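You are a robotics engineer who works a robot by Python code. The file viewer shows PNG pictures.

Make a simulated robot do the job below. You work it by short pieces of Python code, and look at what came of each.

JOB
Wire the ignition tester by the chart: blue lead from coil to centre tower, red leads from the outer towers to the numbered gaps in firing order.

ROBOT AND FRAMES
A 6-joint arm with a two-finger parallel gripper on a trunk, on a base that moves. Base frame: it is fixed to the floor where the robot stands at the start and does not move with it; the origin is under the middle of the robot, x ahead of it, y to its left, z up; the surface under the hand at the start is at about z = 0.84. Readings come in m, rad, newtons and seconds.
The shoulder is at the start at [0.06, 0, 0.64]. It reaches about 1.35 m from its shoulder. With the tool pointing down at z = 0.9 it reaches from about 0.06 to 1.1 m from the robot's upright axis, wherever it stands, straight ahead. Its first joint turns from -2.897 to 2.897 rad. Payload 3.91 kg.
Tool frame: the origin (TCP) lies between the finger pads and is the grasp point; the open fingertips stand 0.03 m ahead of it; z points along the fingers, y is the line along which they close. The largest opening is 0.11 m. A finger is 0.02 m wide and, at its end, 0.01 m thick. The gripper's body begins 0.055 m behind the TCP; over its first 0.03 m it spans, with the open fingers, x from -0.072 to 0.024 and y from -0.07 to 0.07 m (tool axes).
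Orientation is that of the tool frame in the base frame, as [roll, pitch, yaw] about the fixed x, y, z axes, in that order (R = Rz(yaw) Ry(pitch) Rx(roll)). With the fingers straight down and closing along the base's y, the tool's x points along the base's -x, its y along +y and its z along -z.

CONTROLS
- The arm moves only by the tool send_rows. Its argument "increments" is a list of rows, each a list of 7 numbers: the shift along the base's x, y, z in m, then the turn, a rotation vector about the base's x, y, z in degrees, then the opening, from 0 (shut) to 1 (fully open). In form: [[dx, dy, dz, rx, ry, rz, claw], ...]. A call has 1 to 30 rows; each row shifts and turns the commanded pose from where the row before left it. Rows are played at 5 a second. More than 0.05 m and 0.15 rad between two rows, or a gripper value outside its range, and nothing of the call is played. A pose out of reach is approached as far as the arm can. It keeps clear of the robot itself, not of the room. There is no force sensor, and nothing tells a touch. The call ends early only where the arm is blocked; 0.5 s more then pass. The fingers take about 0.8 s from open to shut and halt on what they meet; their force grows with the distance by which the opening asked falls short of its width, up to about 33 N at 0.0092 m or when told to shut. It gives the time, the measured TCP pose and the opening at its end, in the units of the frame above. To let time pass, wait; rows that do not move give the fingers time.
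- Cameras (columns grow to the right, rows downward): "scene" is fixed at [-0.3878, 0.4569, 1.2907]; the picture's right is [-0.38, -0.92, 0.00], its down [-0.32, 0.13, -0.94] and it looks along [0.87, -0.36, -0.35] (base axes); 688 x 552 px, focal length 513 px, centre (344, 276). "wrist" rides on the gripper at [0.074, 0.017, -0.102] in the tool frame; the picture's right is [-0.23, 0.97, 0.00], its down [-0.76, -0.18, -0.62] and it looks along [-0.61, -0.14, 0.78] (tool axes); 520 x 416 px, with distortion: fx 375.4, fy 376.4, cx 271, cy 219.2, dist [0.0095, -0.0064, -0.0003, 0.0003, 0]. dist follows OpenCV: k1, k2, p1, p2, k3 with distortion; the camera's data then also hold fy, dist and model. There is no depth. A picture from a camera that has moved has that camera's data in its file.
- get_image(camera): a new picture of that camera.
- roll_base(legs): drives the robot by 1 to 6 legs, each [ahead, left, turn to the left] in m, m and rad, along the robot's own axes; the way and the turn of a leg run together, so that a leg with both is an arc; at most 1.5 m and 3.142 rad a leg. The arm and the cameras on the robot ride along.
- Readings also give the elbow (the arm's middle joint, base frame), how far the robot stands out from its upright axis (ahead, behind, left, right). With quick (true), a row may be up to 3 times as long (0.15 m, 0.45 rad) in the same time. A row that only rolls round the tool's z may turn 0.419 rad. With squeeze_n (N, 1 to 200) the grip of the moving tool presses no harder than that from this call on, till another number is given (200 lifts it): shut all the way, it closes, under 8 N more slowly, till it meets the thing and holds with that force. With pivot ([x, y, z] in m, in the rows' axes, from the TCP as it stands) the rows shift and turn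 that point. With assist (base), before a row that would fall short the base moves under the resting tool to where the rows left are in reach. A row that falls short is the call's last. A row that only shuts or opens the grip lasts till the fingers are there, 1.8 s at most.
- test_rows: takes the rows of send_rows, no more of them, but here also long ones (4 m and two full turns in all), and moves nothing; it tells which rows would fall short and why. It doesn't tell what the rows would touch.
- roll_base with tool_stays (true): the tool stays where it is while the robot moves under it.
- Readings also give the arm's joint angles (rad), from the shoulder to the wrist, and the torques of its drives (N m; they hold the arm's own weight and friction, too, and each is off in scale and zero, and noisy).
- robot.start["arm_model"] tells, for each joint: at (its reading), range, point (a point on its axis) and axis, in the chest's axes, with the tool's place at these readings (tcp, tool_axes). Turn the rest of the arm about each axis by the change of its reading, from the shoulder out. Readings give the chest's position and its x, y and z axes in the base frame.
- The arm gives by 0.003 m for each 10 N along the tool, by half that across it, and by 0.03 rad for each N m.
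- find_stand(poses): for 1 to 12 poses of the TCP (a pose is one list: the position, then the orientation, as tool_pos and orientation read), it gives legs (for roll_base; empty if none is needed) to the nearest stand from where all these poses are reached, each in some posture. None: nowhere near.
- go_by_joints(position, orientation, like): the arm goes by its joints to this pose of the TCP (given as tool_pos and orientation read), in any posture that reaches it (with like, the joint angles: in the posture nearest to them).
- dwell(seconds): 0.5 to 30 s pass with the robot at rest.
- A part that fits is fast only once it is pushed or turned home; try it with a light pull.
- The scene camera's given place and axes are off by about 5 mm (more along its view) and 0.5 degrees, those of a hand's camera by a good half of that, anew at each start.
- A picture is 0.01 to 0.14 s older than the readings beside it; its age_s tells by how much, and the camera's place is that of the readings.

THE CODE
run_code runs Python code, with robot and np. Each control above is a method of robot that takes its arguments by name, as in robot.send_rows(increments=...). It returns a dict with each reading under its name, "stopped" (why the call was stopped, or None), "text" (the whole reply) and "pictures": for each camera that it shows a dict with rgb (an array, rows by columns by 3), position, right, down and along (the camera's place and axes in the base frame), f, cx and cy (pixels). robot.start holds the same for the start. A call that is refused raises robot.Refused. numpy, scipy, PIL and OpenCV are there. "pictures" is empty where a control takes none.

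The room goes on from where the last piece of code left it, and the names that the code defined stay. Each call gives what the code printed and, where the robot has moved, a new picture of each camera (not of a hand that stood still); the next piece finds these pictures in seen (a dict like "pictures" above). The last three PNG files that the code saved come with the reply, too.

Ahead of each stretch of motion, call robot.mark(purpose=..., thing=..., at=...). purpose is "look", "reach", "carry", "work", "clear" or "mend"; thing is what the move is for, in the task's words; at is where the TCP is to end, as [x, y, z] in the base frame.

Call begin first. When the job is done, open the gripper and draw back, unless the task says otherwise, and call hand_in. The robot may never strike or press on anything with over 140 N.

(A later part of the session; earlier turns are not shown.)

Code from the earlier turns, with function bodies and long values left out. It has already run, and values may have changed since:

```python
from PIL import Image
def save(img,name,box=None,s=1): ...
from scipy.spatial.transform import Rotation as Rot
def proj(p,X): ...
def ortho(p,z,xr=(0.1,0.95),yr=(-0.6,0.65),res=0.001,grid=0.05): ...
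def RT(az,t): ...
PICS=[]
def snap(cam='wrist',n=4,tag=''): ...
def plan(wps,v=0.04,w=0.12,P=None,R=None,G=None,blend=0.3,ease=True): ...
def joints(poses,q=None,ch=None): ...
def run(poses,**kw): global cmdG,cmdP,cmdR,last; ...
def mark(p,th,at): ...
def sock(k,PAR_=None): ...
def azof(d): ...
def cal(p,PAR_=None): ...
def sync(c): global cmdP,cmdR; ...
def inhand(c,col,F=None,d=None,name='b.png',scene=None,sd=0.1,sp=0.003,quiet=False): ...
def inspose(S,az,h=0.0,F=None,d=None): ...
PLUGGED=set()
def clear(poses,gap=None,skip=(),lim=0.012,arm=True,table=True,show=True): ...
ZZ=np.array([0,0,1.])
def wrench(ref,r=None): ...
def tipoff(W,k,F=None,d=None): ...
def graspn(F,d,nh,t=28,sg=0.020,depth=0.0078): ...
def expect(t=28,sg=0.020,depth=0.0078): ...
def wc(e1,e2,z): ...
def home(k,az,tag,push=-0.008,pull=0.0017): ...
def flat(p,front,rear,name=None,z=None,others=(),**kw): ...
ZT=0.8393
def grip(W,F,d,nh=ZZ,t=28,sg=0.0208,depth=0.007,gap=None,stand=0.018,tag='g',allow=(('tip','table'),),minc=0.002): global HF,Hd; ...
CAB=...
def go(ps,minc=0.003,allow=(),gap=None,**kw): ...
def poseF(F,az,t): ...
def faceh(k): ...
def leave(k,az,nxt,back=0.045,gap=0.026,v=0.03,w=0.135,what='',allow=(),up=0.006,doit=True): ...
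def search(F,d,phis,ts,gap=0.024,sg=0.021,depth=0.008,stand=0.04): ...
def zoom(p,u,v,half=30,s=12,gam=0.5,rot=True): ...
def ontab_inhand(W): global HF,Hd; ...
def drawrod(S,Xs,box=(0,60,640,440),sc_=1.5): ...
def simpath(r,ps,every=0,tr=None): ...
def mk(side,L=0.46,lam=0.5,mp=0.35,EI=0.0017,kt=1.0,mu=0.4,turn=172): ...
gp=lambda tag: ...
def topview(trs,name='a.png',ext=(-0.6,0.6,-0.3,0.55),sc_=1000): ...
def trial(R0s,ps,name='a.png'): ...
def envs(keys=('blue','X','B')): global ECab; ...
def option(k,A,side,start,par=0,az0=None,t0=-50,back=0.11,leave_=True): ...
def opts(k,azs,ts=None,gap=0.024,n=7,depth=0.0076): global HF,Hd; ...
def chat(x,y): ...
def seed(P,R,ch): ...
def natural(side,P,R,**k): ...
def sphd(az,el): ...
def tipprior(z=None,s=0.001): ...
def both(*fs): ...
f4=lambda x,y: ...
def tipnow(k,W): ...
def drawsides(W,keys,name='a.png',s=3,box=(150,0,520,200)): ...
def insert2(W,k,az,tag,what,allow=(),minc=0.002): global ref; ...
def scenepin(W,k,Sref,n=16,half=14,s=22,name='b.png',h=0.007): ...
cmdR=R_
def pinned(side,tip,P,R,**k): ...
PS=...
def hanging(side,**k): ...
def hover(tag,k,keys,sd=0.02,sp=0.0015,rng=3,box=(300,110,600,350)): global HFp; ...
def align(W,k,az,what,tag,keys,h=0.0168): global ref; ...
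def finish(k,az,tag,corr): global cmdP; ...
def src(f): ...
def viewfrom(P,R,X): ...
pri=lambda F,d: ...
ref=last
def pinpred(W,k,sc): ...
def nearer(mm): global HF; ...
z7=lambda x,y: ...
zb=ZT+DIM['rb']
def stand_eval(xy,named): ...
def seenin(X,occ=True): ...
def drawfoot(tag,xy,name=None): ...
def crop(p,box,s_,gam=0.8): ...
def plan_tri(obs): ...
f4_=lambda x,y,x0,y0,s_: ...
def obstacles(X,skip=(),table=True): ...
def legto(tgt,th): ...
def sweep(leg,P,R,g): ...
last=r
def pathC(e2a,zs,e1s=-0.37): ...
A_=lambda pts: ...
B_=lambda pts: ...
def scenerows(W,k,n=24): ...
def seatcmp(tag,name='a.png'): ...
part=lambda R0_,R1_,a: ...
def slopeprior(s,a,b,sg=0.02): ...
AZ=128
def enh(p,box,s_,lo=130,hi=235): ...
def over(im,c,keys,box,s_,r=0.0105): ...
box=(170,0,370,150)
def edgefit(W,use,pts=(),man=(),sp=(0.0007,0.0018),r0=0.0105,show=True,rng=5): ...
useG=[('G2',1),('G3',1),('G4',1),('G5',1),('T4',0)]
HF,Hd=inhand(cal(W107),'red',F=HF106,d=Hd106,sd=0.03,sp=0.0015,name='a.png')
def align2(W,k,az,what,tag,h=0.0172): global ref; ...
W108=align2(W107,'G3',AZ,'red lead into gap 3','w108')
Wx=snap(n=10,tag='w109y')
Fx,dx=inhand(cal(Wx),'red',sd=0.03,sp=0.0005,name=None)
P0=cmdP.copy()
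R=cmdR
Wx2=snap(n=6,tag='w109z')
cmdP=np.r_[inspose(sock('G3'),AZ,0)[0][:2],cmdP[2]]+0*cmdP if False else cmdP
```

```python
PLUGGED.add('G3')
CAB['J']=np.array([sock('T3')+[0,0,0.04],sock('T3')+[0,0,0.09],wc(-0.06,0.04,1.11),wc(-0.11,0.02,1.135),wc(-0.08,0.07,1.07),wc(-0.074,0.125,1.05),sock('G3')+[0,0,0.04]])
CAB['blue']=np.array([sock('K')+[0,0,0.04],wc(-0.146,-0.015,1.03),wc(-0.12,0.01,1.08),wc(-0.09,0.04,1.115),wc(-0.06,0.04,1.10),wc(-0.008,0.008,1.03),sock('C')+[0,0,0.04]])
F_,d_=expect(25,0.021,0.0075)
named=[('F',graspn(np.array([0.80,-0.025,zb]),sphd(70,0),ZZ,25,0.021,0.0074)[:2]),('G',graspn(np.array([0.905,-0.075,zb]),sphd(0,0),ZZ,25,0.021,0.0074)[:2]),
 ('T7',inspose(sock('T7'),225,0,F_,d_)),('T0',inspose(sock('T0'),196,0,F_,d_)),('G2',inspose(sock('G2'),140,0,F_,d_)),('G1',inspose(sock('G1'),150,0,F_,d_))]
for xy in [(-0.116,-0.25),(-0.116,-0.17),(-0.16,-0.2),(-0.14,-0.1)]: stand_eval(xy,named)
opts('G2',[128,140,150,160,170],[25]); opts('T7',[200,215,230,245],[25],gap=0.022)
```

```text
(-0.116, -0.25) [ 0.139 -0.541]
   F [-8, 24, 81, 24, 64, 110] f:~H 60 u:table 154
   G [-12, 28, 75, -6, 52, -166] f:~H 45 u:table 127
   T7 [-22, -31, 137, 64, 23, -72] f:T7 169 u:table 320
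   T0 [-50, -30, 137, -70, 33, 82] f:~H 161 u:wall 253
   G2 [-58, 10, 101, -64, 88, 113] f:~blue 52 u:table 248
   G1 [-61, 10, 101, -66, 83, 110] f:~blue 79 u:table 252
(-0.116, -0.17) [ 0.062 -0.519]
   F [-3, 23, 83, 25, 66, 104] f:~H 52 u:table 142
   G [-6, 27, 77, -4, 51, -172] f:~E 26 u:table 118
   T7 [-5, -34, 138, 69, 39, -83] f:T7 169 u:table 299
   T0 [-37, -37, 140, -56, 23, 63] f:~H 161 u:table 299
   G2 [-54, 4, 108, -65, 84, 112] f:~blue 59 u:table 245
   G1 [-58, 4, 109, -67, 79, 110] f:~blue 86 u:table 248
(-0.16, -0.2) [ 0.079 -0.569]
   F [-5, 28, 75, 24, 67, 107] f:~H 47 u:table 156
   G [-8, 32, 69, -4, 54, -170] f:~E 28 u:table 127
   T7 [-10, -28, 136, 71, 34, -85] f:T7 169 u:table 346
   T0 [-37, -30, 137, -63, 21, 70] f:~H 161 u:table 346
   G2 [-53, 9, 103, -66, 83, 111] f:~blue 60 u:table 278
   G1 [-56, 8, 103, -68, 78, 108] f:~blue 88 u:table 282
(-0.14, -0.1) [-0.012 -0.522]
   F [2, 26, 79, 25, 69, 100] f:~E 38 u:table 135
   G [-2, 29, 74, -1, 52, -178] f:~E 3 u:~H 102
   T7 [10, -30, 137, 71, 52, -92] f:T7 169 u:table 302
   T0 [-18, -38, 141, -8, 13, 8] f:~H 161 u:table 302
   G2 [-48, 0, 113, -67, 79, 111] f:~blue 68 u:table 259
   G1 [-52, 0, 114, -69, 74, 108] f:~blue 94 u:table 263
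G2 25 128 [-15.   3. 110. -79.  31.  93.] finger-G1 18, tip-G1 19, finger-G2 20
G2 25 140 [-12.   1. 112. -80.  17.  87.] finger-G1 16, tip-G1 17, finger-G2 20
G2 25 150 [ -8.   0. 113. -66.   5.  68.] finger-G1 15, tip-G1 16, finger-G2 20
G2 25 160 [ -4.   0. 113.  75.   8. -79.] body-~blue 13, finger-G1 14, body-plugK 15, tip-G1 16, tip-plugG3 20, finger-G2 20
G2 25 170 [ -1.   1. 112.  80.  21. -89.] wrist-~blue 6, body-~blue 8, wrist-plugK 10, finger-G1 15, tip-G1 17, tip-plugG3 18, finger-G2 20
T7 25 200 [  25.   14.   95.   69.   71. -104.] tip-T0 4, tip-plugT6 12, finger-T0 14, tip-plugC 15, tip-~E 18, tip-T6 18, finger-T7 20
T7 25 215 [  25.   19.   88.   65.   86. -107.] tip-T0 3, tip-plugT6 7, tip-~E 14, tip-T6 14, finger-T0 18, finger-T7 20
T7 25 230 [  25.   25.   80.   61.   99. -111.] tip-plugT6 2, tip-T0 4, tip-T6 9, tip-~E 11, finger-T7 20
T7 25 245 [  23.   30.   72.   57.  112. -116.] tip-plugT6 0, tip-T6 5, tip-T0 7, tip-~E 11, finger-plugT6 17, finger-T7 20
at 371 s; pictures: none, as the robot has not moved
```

```python
ps=leave('G3',AZ,[(np.array([0.30,0.34,1.04]),RT(118,-48),0.028/0.11),(np.array([0.12,0.34,1.08]),RT(100,-18),0.03/0.11)],back=0.04,gap=0.026,up=0.012,v=0.035)
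print(len(ps)); clear(ps,lim=0.03); print(np.degrees(joints(ps)[::2]).round(0))
h0=last['robot x, y, heading'][2]; leg=legto([-0.116,-0.245],-h0); print(leg)
sw=sweep(leg,*ps[-1]); clear(sw,arm=False,lim=0.12); print([p[0].round(2).tolist() for p in sw[::4]],sw[-1][0])
```

```text
17
close: tip-plugG3 -1.2@0, tip-G3 3.1@0, finger-plugG3 7.2@0, orange-~J 9.9@0, tip-G2 14.9@3, tip-~J 16.4@0, finger-G2 17.3@2, finger-~J 17.3@0, cam-bar 17.3@0, finger-G3 18.4@0, body-G1 24.0@0, tip-bar 28.1@1, tip-plugG4 28.1@1, tip-G1 29.3@5
[[-12.   6. 107. -82.  28.  93.]
 [-12.   4. 108. -81.  29.  93.]
 [-14.   2. 110. -80.  30.  93.]
 [-17.  -3. 112. -65.  37.  82.]
 [-20.  -8. 112. -55.  45.  75.]
 [-24. -12. 112. -47.  55.  72.]
 [-23. -15. 112. -36.  64.  67.]
 [-18. -19. 111. -25.  73.  63.]
 [-11. -22. 109. -15.  83.  59.]]
[0.39640186551208434, -0.7498840377207047, 0.575]
close: body-~H 97.3@13, tip-~H 101.3@10, finger-~H 101.3@11, tip-plugT1 111.2@11, body-~E 111.3@14, body-~B 117.6@11, finger-plugT1 118.4@11
[[0.12, 0.31, 1.08], [0.15, 0.19, 1.08], [0.18, 0.07, 1.08], [0.23, -0.04, 1.08], [0.29, -0.15, 1.08]] [ 0.3485 -0.2241  1.08  ]
at 371 s; pictures: none, as the robot has not moved
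```

```python
ps=leave('G3',AZ,[(np.array([0.31,0.33,1.035]),RT(118,-48),0.028/0.11),(np.array([0.155,0.34,1.07]),RT(100,-20),0.03/0.11)],back=0.04,gap=0.026,up=0.012,v=0.035)
clear(sweep(leg,*ps[-1]),arm=False,lim=0.09)
mark('clear','red lead in gap 3',ps[-1][0]); go(ps,allow=[('tip','plugG3'),('tip','G3')])
mark('reach','red lead for gap 2',named[0][1][0])
r=robot.roll_base(legs=[legto([-0.116,-0.245],-last['robot x, y, heading'][2])]); last=r; print({k:r[k] for k in('stopped','robot x, y, heading','tool_pos','chest position')})
W111=snap(tag='w111'); sync(cal(W111)); S111=snap('scene',n=12,tag='s111')
save(S111['rgb'],'a.png',(260,120,480,340),5.5)
Image.fromarray(crop(W111,(0,0,520,340),2.5)[::-1,::-1]).save('b.png')
```

```text
close: body-~H 61.6@13, finger-~H 65.3@11, tip-~H 65.8@10, body-~E 74.9@15, tip-plugT1 75.5@10, body-~B 83.2@11, finger-~E 84.2@13, finger-plugT1 85.6@11, tip-~E 85.7@13, tip-plugT6 88.9@13, body-~J 89.3@7
close: tip-plugG3 -1.2@0, tip-G3 3.1@0, finger-plugG3 7.2@0, orange-~J 9.9@0
t 375.1 stopped None pos [0.1548 0.3427 1.0701] err mm [-0.2  2.7  0.1] rot err deg [ 0.04  0.15 -0.07] gap 0.0295 q [-14. -19. 109. -18.  81.  62.]
{'stopped': None, 'robot x, y, heading': [-0.1321, -0.2476, -0.017], 'tool_pos': [0.3594, -0.212, 1.0692], 'chest position': [-0.0736, -0.2502, 0.6378]}
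sync [ 204.5 -551.7    0.4] [ 0.06  0.03 32.16]
at 380 s; pictures: scene, wrist, a.png, b.png
```

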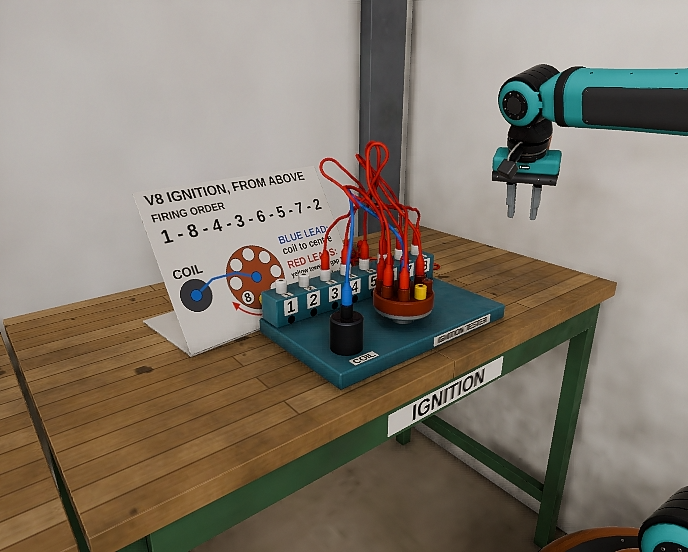

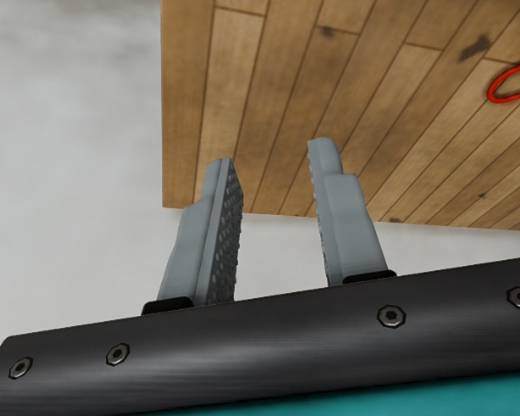

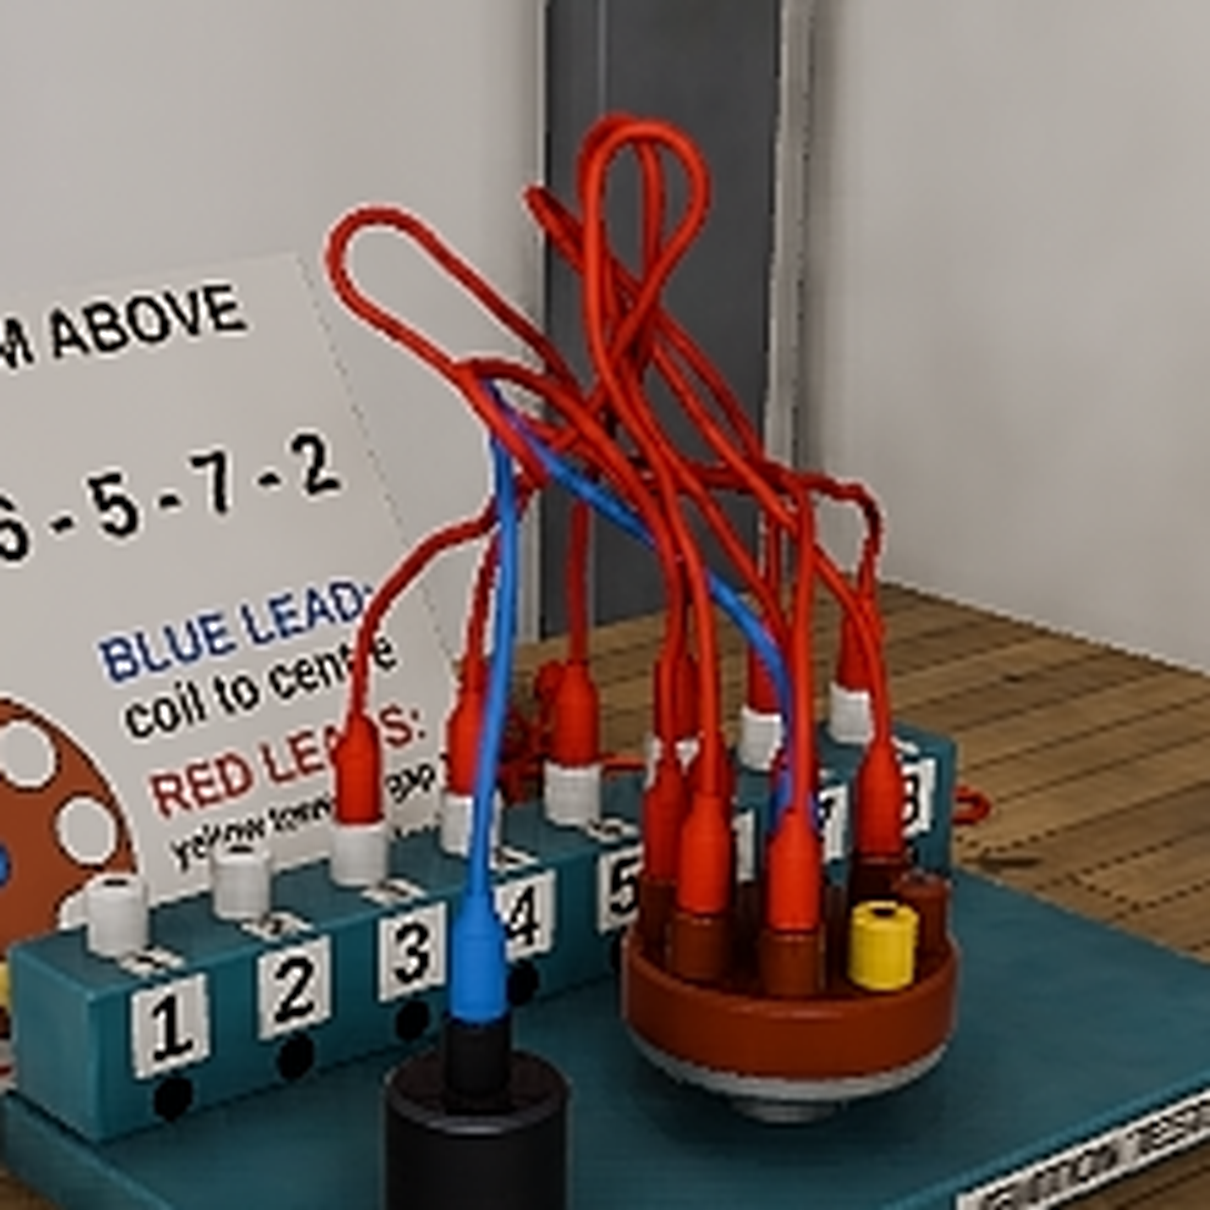

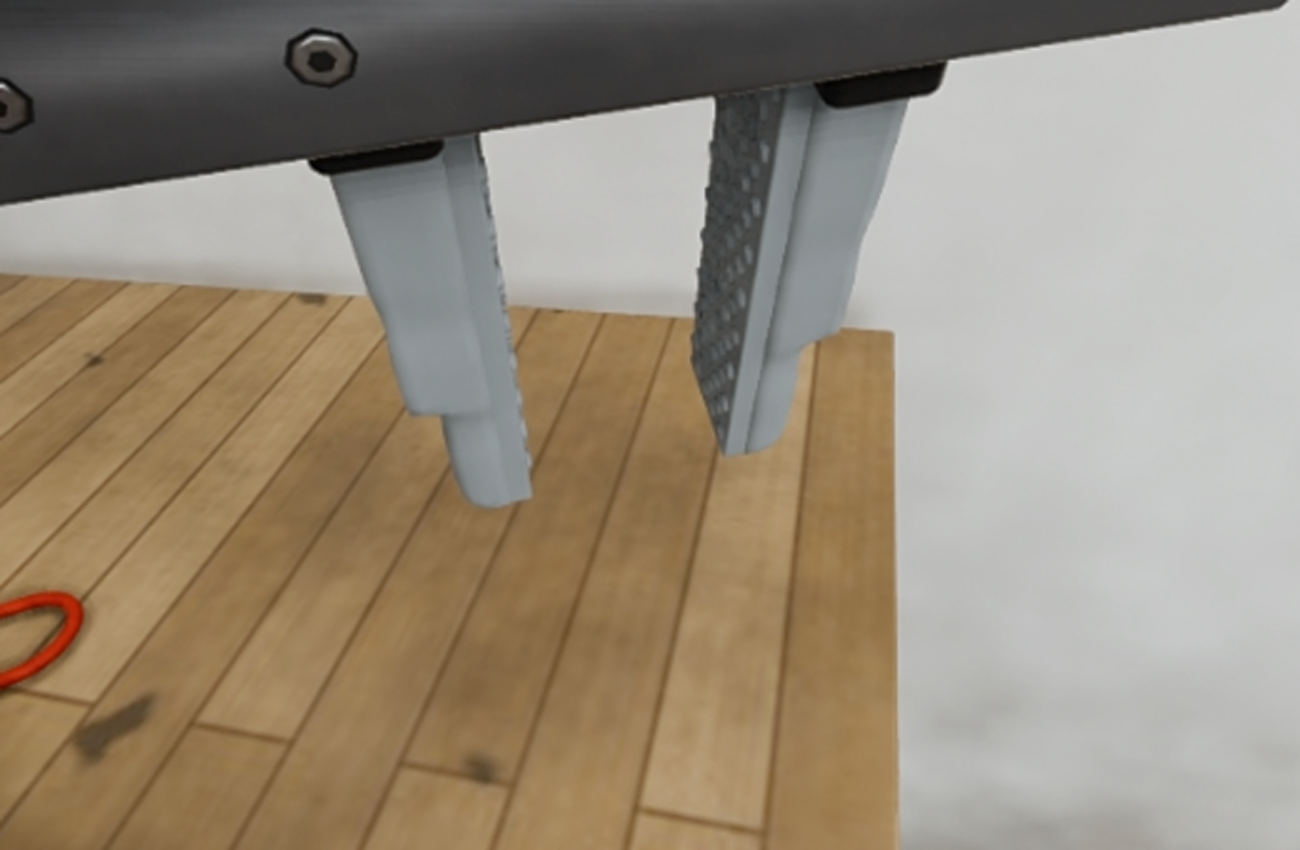

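```python
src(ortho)
ims=[]
for tag in ['w88','h1c4','w89']:
    o=ortho(cal(gp(tag)),ZT+0.004,xr=(0.55,1.0),yr=(-0.35,0.12),res=0.001); ims.append(np.array(o))
Image.fromarray(np.hstack(ims)).save('a.png')
print([p['tag'] for p in PICS if p['cam']=='wrist'][-75:])
```

```text
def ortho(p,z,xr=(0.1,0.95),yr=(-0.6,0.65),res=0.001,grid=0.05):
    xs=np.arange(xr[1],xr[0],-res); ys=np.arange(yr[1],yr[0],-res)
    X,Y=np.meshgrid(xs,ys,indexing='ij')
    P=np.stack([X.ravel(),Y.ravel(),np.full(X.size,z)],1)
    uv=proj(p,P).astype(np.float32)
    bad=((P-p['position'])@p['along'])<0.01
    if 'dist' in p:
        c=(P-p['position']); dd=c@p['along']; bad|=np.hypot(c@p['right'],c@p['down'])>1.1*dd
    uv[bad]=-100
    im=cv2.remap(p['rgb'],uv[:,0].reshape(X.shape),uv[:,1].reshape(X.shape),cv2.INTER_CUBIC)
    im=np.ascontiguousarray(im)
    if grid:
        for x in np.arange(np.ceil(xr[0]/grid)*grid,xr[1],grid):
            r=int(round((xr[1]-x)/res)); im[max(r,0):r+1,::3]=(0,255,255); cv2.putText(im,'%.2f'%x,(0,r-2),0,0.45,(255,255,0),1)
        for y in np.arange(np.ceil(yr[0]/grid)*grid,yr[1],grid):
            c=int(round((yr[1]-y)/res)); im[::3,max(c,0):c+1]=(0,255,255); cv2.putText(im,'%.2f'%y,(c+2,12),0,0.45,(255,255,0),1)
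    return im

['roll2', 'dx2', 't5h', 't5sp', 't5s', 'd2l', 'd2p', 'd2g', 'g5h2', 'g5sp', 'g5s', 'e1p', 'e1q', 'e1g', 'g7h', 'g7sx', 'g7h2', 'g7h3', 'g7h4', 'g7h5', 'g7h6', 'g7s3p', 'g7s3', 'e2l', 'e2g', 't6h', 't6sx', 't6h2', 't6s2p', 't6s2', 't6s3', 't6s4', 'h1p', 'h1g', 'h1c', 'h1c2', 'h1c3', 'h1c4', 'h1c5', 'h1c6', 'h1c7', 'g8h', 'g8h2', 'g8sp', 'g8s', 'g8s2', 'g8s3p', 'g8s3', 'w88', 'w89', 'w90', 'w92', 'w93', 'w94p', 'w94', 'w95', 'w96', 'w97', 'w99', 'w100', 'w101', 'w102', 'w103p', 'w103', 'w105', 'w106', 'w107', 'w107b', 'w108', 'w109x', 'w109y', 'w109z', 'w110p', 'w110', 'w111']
at 380 s; pictures: a.png
```

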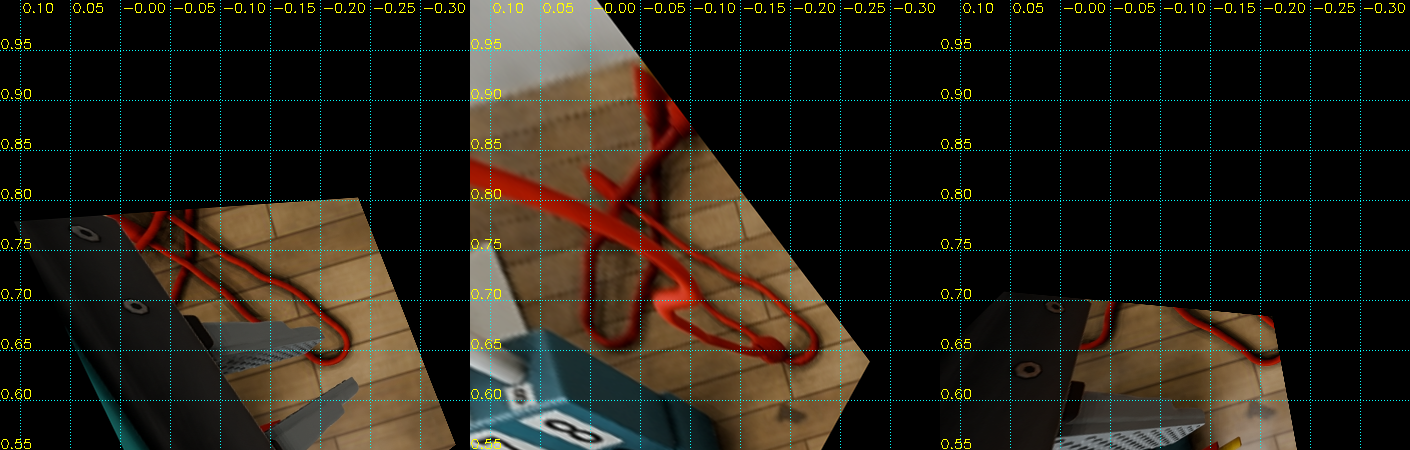

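```python
FF=np.array([0.812,-0.018,zb]); dF=sphd(57,0)
Pg,Rg,n=graspn(FF,dF,ZZ,25,0.021,0.0074)
ps=plan([(np.array([0.62,-0.15,1.055]),part(cmdR,Rg,0.6),0.032/0.11),(Pg+n*0.10,Rg,0.034/0.11)],v=0.04,w=0.12)
clear(ps+[(Pg,Rg,0.25)],lim=0.06); print(np.degrees(joints(ps)[::2]).round(0))
mark('reach','red lead for gap 2',Pg); go(ps)
W112=snap(tag='w112'); Image.fromarray(crop(W112,(0,0,520,340),2.6,0.9)).save('a.png')
Image.fromarray(np.array(ortho(cal(W112),ZT+0.005,xr=(0.62,1.0),yr=(-0.27,0.12),res=0.0004))).save('b.png')
```

```text
close: tip-table 1.1@15, finger-table 23.7@15, orange-table 29.3@15, fore-~H 47.7@15, fore-plugG8 56.9@15, tip-~H 57.8@7, tip-plugG8 59.0@7, cam-~E 59.9@4
[[-13. -17. 107. -16.  81.  64.]
 [-11. -10. 101. -10.  81.  73.]
 [-10.  -3.  95.  -4.  81.  82.]
 [ -8.   3.  88.   2.  81.  92.]
 [ -8.   9.  82.   7.  80. 101.]
 [ -9.  15.  78.  12.  76. 111.]
 [-10.  20.  74.  17.  72. 121.]
 [-11.  25.  70.  20.  69. 128.]]
close: 
t 383.1 stopped None pos [ 0.7986 -0.0398  0.9738] err mm [-0.1 -1.3  2.5] rot err deg [-0.19  0.16  0.2 ] gap 0.0333 q [-11.  24.  71.  19.  69. 128.]
at 383 s; pictures: scene, wrist, a.png, b.png
```

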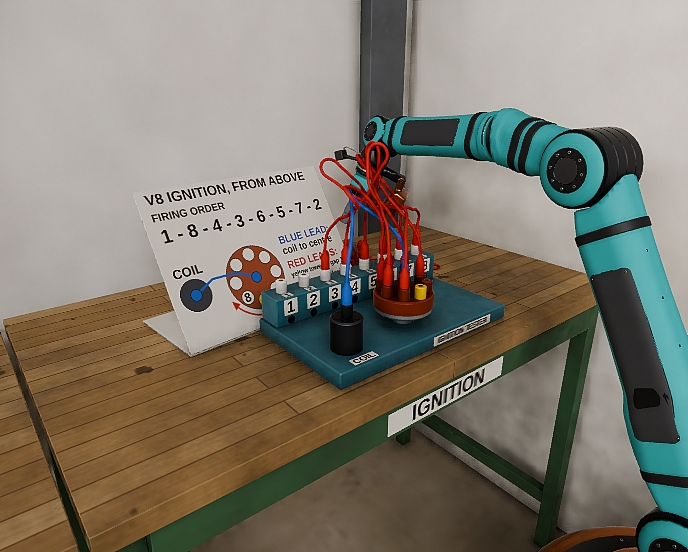

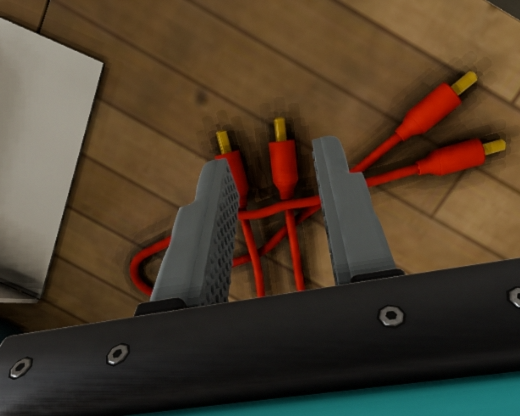

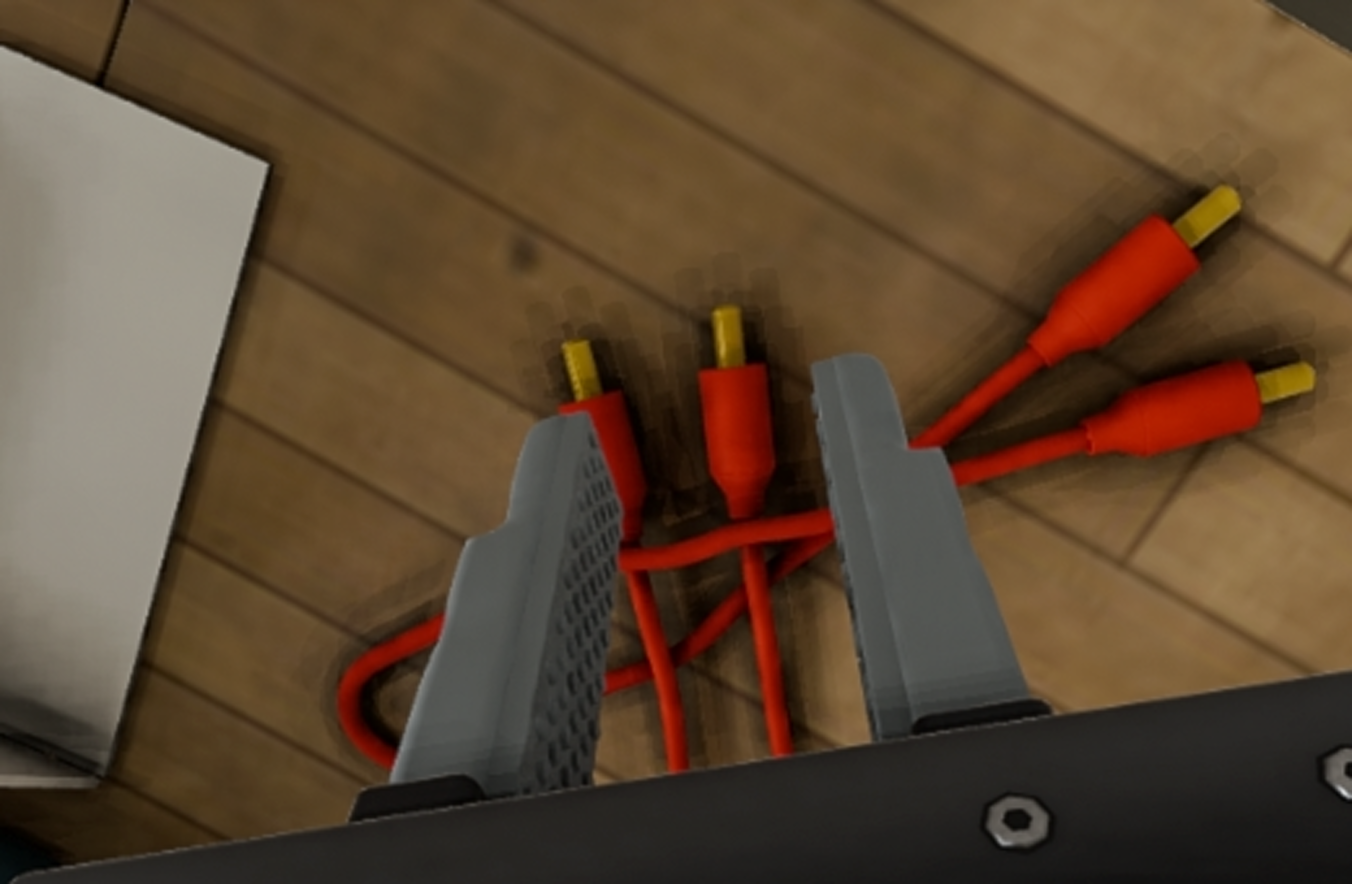

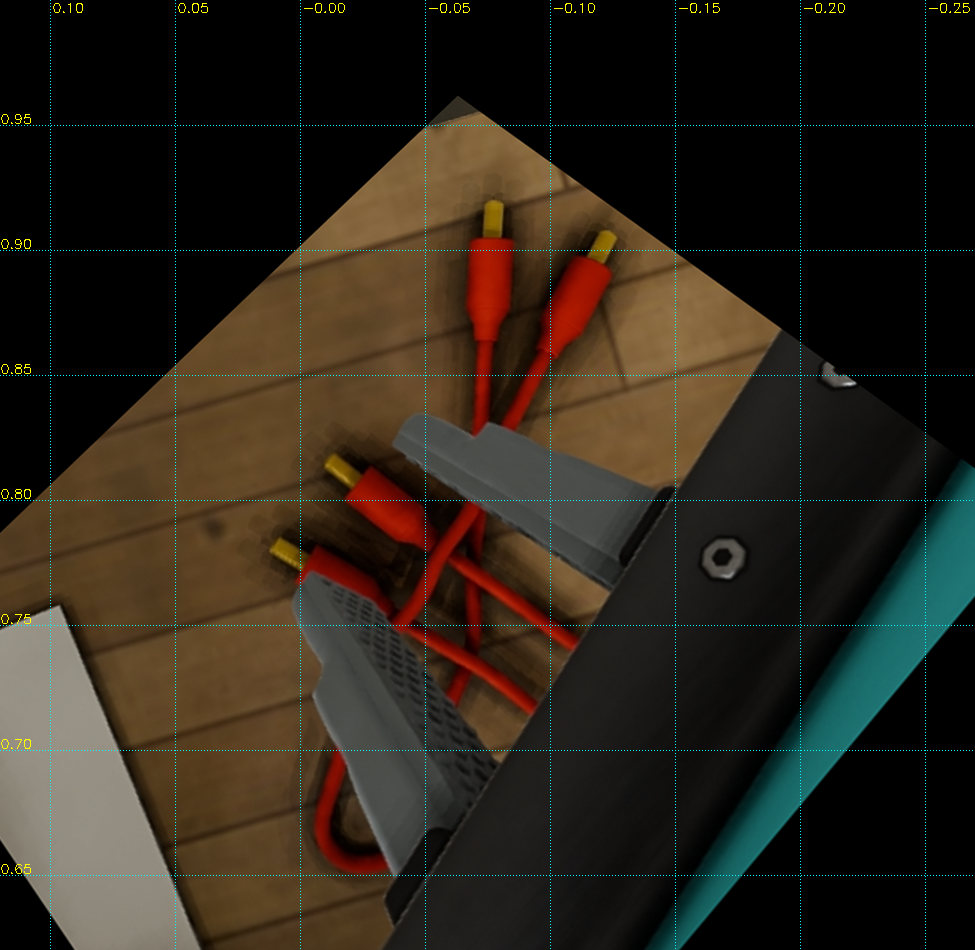

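```python
c=cal(W112)
FF,dF=flat(c,(281.5,141),(285,197),name='a.png'); FF2,dF2=flat(c,(227,155),(240,206))
FGa,dGa=flat(c,(453,93),(400,136)); FGb,dGb=flat(c,(482,152),(418,169))
search(FF,dF,[0],[25],gap=0.026,depth=0.0074)
Pg,Rg,n=graspn(FF,dF,ZZ,25,0.0212,0.0072); HFs,Hds=HF.copy(),Hd.copy(); HF,Hd=expect(25,0.0212,0.0072)
azF=azof(dF)
def rollz(R,deg): return R@Rot.from_rotvec([0,0,np.radians(deg)]).as_matrix()
R3=RT(azF-5,58); R4=RT(228,-60); print(np.degrees(Rot.from_matrix(R3.T@R4).as_rotvec()))
def liftF(sgn):
    Rm=rollz(RT(azF-6,60),sgn*90)
    return [(*poseF(FF+dF*0.035+[0,0,0.015],azF,27),0),(*poseF(FF+dF*0.085+[0,0,0.05],azF,35),0),(*poseF(FF+dF*0.08+[0,0,0.17],azF-3,52),0),(*poseF(FF+dF*0.05+[0,0,0.30],azF-5,58),0),(FF+dF*0.02+[0,0,0.39]-Rm@HF,Rm,0),(*poseF([0.76,-0.08,1.28],228,-60),0)]
for sgn in (1,-1):
    ps=plan(liftF(sgn),P=Pg,R=Rg,G=0,v=0.03,w=0.15); print(sgn,len(ps)); print(np.degrees(joints(ps)[::3]).round(0))
```

```text
plug F [ 0.8073 -0.0231  0.8477] d [0.619  0.7854 0.0011] az 51.8 el 0.1 n 139 rms 0.21 {}
plug F [ 0.7754 -0.0028  0.8477] d [0.5152 0.8571 0.0008] az 59.0 el 0.0 n 62 rms 0.25 {}
plug F [ 0.9023 -0.0759  0.8477] d [ 0.9982 -0.0604  0.0044] az -3.5 el 0.3 n 164 rms 0.20 {}
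plug F [ 0.8923 -0.1152  0.8477] d [ 0.8842 -0.4671 -0.0017] az -27.8 el -0.1 n 141 rms 0.15 {}
t 25 phi 0 n az -128 el 90 [-11.  24.  82.  20.  57. 130.] tip-table 1
[  3.1302  -1.6639 179.3262]
1 34
[[-11.  25.  80.  20.  57. 130.]
 [-13.  27.  74.  28.  53. 128.]
 [-11.  23.  75.  40.  48. 123.]
 [-10.  20.  71.  43.  49. 124.]
 [ -9.  18.  67.  43.  51. 136.]
 [ -9.  18.  65.  42.  53. 162.]
 [ -9.  18.  63.  41.  54. 189.]
 [ -9.  18.  60.  40.  56. 216.]
 [ -8.  17.  59.  40.  58. 242.]
 [ -6.  16.  59.  41.  61. 266.]
 [ -4.  15.  59.  43.  63. 290.]
 [ -3.  14.  58.  44.  65. 310.]]
-1 34
[[-11.  25.  80.  20.  57. 130.]
 [-13.  27.  74.  28.  53. 128.]
 [-11.  23.  75.  40.  48. 123.]
 [-10.  20.  71.  43.  49. 124.]
 [ -9.  18.  67.  42.  51. 119.]
 [ -9.  19.  64.  41.  53.  95.]
 [ -8.  19.  61.  41.  55.  72.]
 [ -8.  19.  58.  40.  57.  48.]
 [ -7.  18.  58.  41.  59.  23.]
 [ -5.  16.  58.  43.  61.  -3.]
 [ -4.  15.  59.  43.  63. -29.]
 [ -3.  14.  58.  44.  65. -50.]]
at 383 s; pictures: a.png
```

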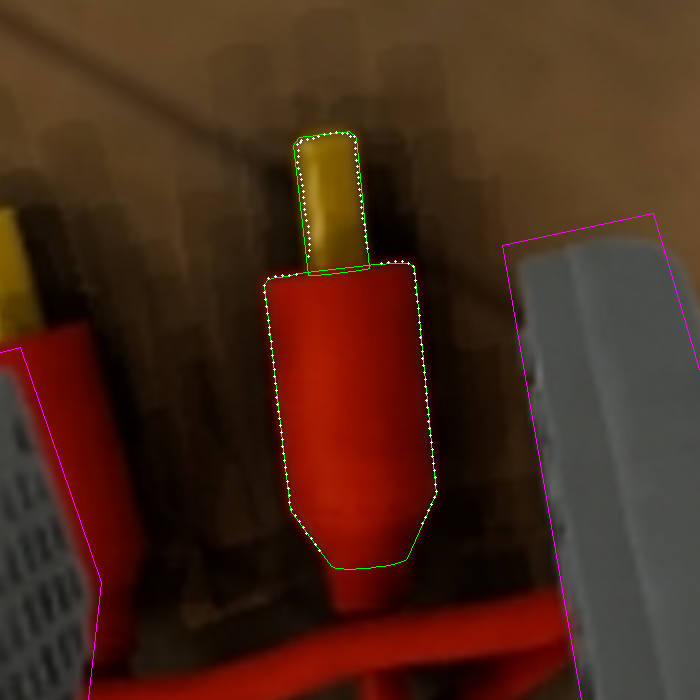

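```python
W113=grip(W112,FF,dF,t=25,sg=0.0214,depth=0.0072,gap=0.025,stand=0.022,tag='w113')
print(last['finger_gap']); ontab_inhand(W113)
Image.fromarray(crop(W113,(0,0,520,340),2.4,0.9)).save('a.png')
```

```text
sync [ 0.3 -1.4  2.3] [-0.26  0.1   0.22]
close: tip-table 1.2@8
t 385.9 stopped None pos [ 0.7905 -0.0411  0.8719] err mm [-1.4  1.5  0.5] rot err deg [ 0.45 -0.32 -0.29] gap 0.0157 q [-11.  23.  82.  20.  56. 130.]
force [ 1.5 -0.2  9.4]
expect [0.0124 0.     0.032 ]
plug F [ 0.806  -0.0227  0.847 ] d [0.6309 0.7739 0.0557] az 50.8 el 3.2 n 103 rms 0.23 {}
in hand F [ 0.0104 -0.0004  0.0329] d [0.9245 0.0104 0.381 ] angle 22.4 tip [ 0.0242 -0.0002  0.0386]
0.0157
plug F [ 0.8061 -0.0228  0.8476] d [0.6265 0.7794 0.0022] az 51.2 el 0.1 n 105 rms 0.30 {}
in hand [ 0.0106 -0.0003  0.0323] [0.9029 0.0011 0.4299] angle 25.5
at 386 s; pictures: scene, wrist, b.png, a.png
```

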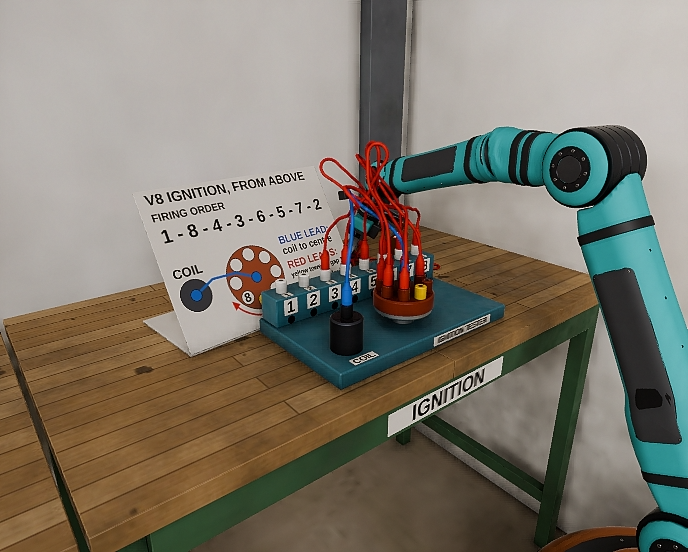

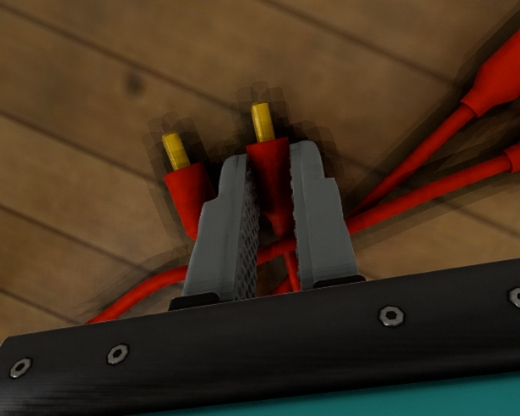

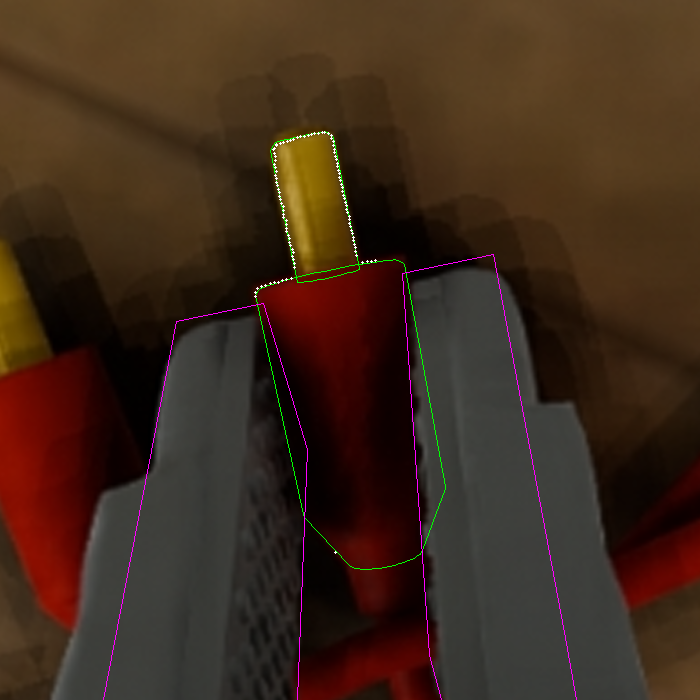

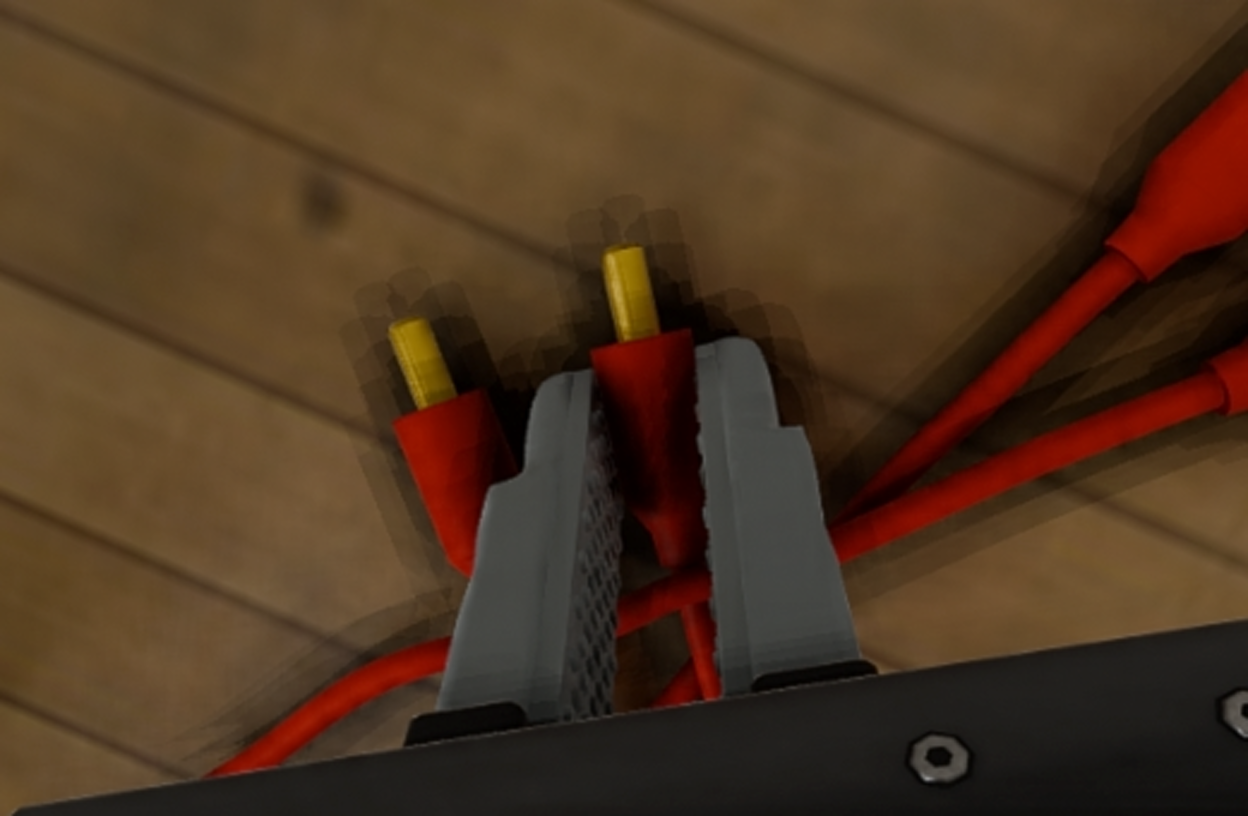

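```python
HF113,Hd113=HF.copy(),Hd.copy()
ps=plan(liftF(-1),v=0.03,w=0.16); print(len(ps)); clear(ps,lim=0.05); print([round(float((p[0]+p[1]@HF)[2]),2) for p in ps])
AZ=225; Ph,Rh=inspose(sock('T7'),AZ,0.022)
mark('carry','red lead to the last tower in firing order, for gap 2',Ph); go(ps[:12])
W114=snap(tag='w114'); S114=snap('scene',n=6,tag='s114')
Image.fromarray(crop(W114,(0,0,520,340),2.4,0.9)).save('a.png'); save(S114['rgb'],'b.png',(280,80,500,320),4.5)
```

```text
32
close: tip-table 7.2@0, finger-table 29.7@0, orange-table 33.9@0, fore-~H 47.3@0, fore-~E 47.4@2
[0.85, 0.87, 0.89, 0.91, 0.94, 0.97, 1.0, 1.04, 1.07, 1.1, 1.13, 1.15, 1.16, 1.17, 1.18, 1.19, 1.2, 1.21, 1.22, 1.22, 1.23, 1.24, 1.24, 1.25, 1.25, 1.25, 1.26, 1.26, 1.27, 1.27, 1.28, 1.28]
close: tip-table 7.2@0
t 388.9 stopped None pos [ 0.8148 -0.007   1.1521] err mm [-1.1  1.5 -4.6] rot err deg [ 0.36 -0.04  0.18] gap 0.0156 q [-10.  18.  69.  43.  50. 124.]
at 389 s; pictures: scene, wrist, a.png, b.png
```

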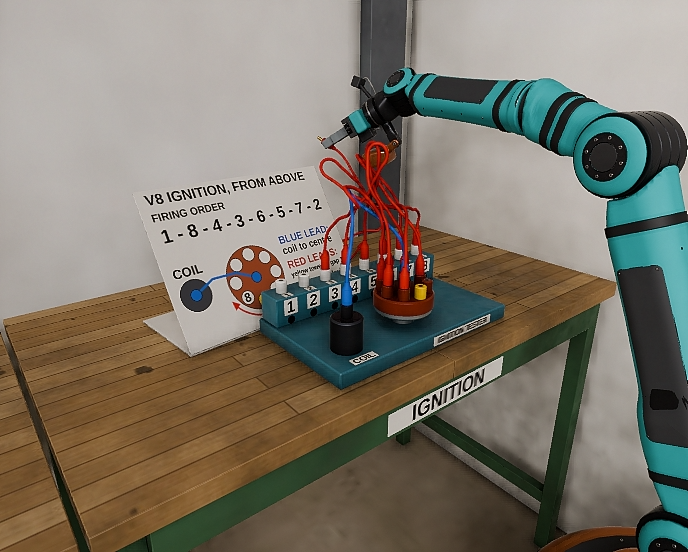

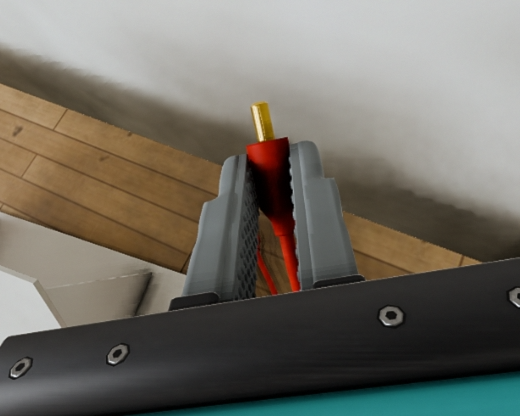

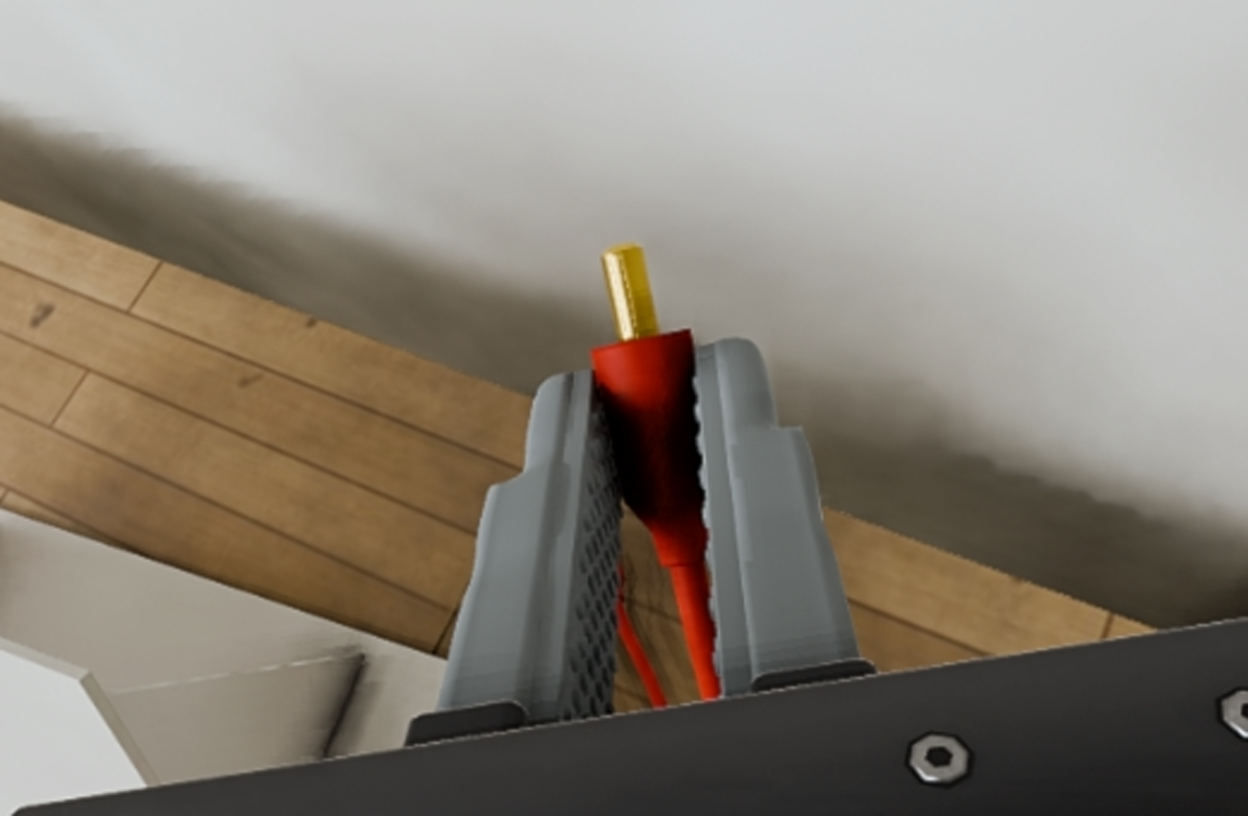

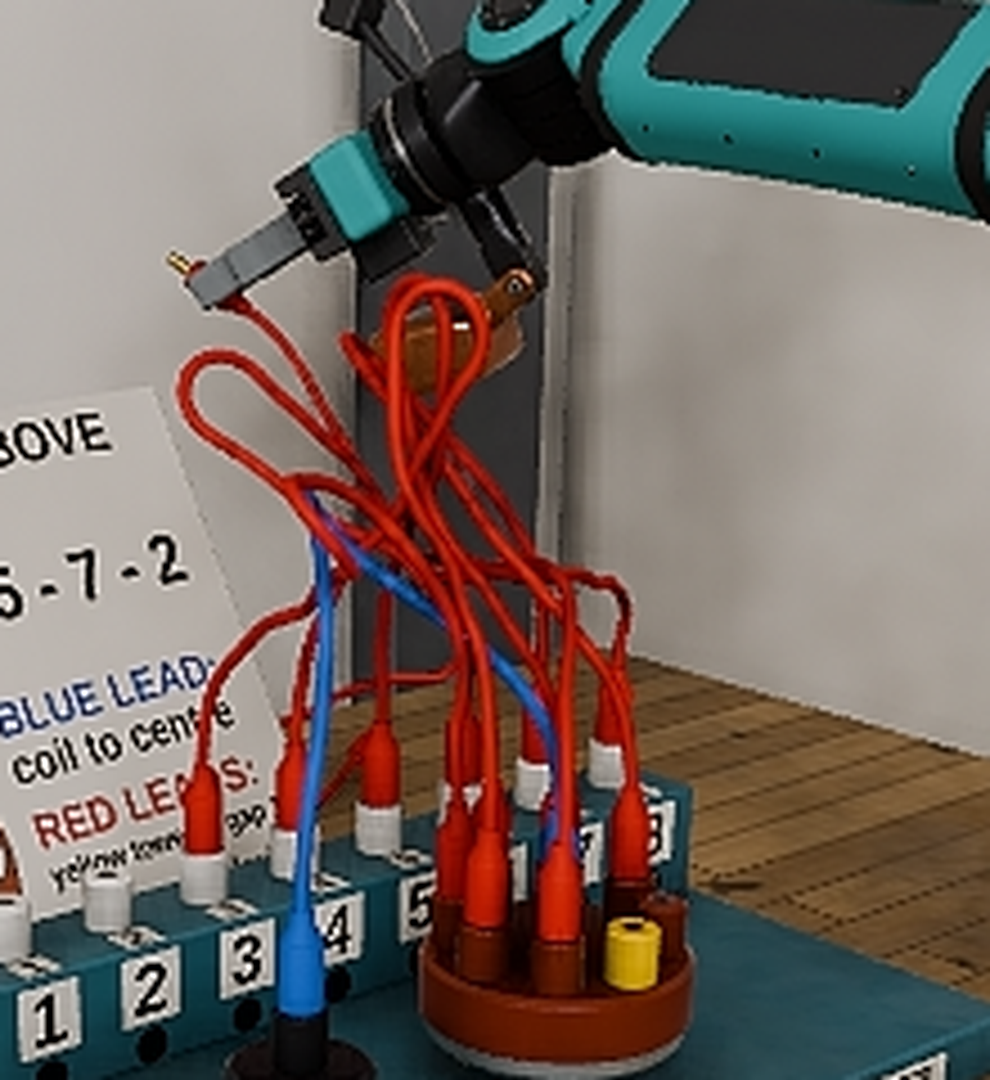

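```python
c=cal(W114); print(proj(c,[FGa,FGb,FF2,FF]).round(0).tolist())
S114=snap('scene',n=16,tag='s114b'); s=cal(S114)
a=crop(S114,(325,170,415,275),8,0.8); b=crop(S111,(325,170,415,275),8,0.8)
Image.fromarray(np.hstack([a,b])).save('a.png')
Image.fromarray(crop(W114,(220,200,320,310),8,0.7)).save('b.png')
print(proj(s,[FGa,FGb,FF2,[0.655,-0.025,0.842],[0.78,-0.055,0.85],[0.78,-0.055,0.92],[0.65,-0.21,0.842]]).round(0).tolist())
r=mk(-1,L=0.468,turn=180,**PS[1]); r.start(*graspn(FF,dF,ZZ,25,0.0214,0.0072)[:2]); simpath(r,ps[:12]); r.say(); rF=r
Image.fromarray(drawrod(S114,[r.X],box=(300,120,440,290),sc_=6)).save('c.png')
```

```text
[[415.0, 285.0], [441.0, 316.0], [288.0, 331.0], [321.0, 320.0]]
[[346.0, 244.0], [360.0, 243.0], [339.0, 261.0], [366.0, 277.0], [357.0, 257.0], [357.0, 231.0], [433.0, 268.0]]
 free plug [ 0.072  0.413 -0.105] az 78 el -24 apex [0.167 0.422 0.177]
at 389 s; pictures: a.png, b.png, c.png
```

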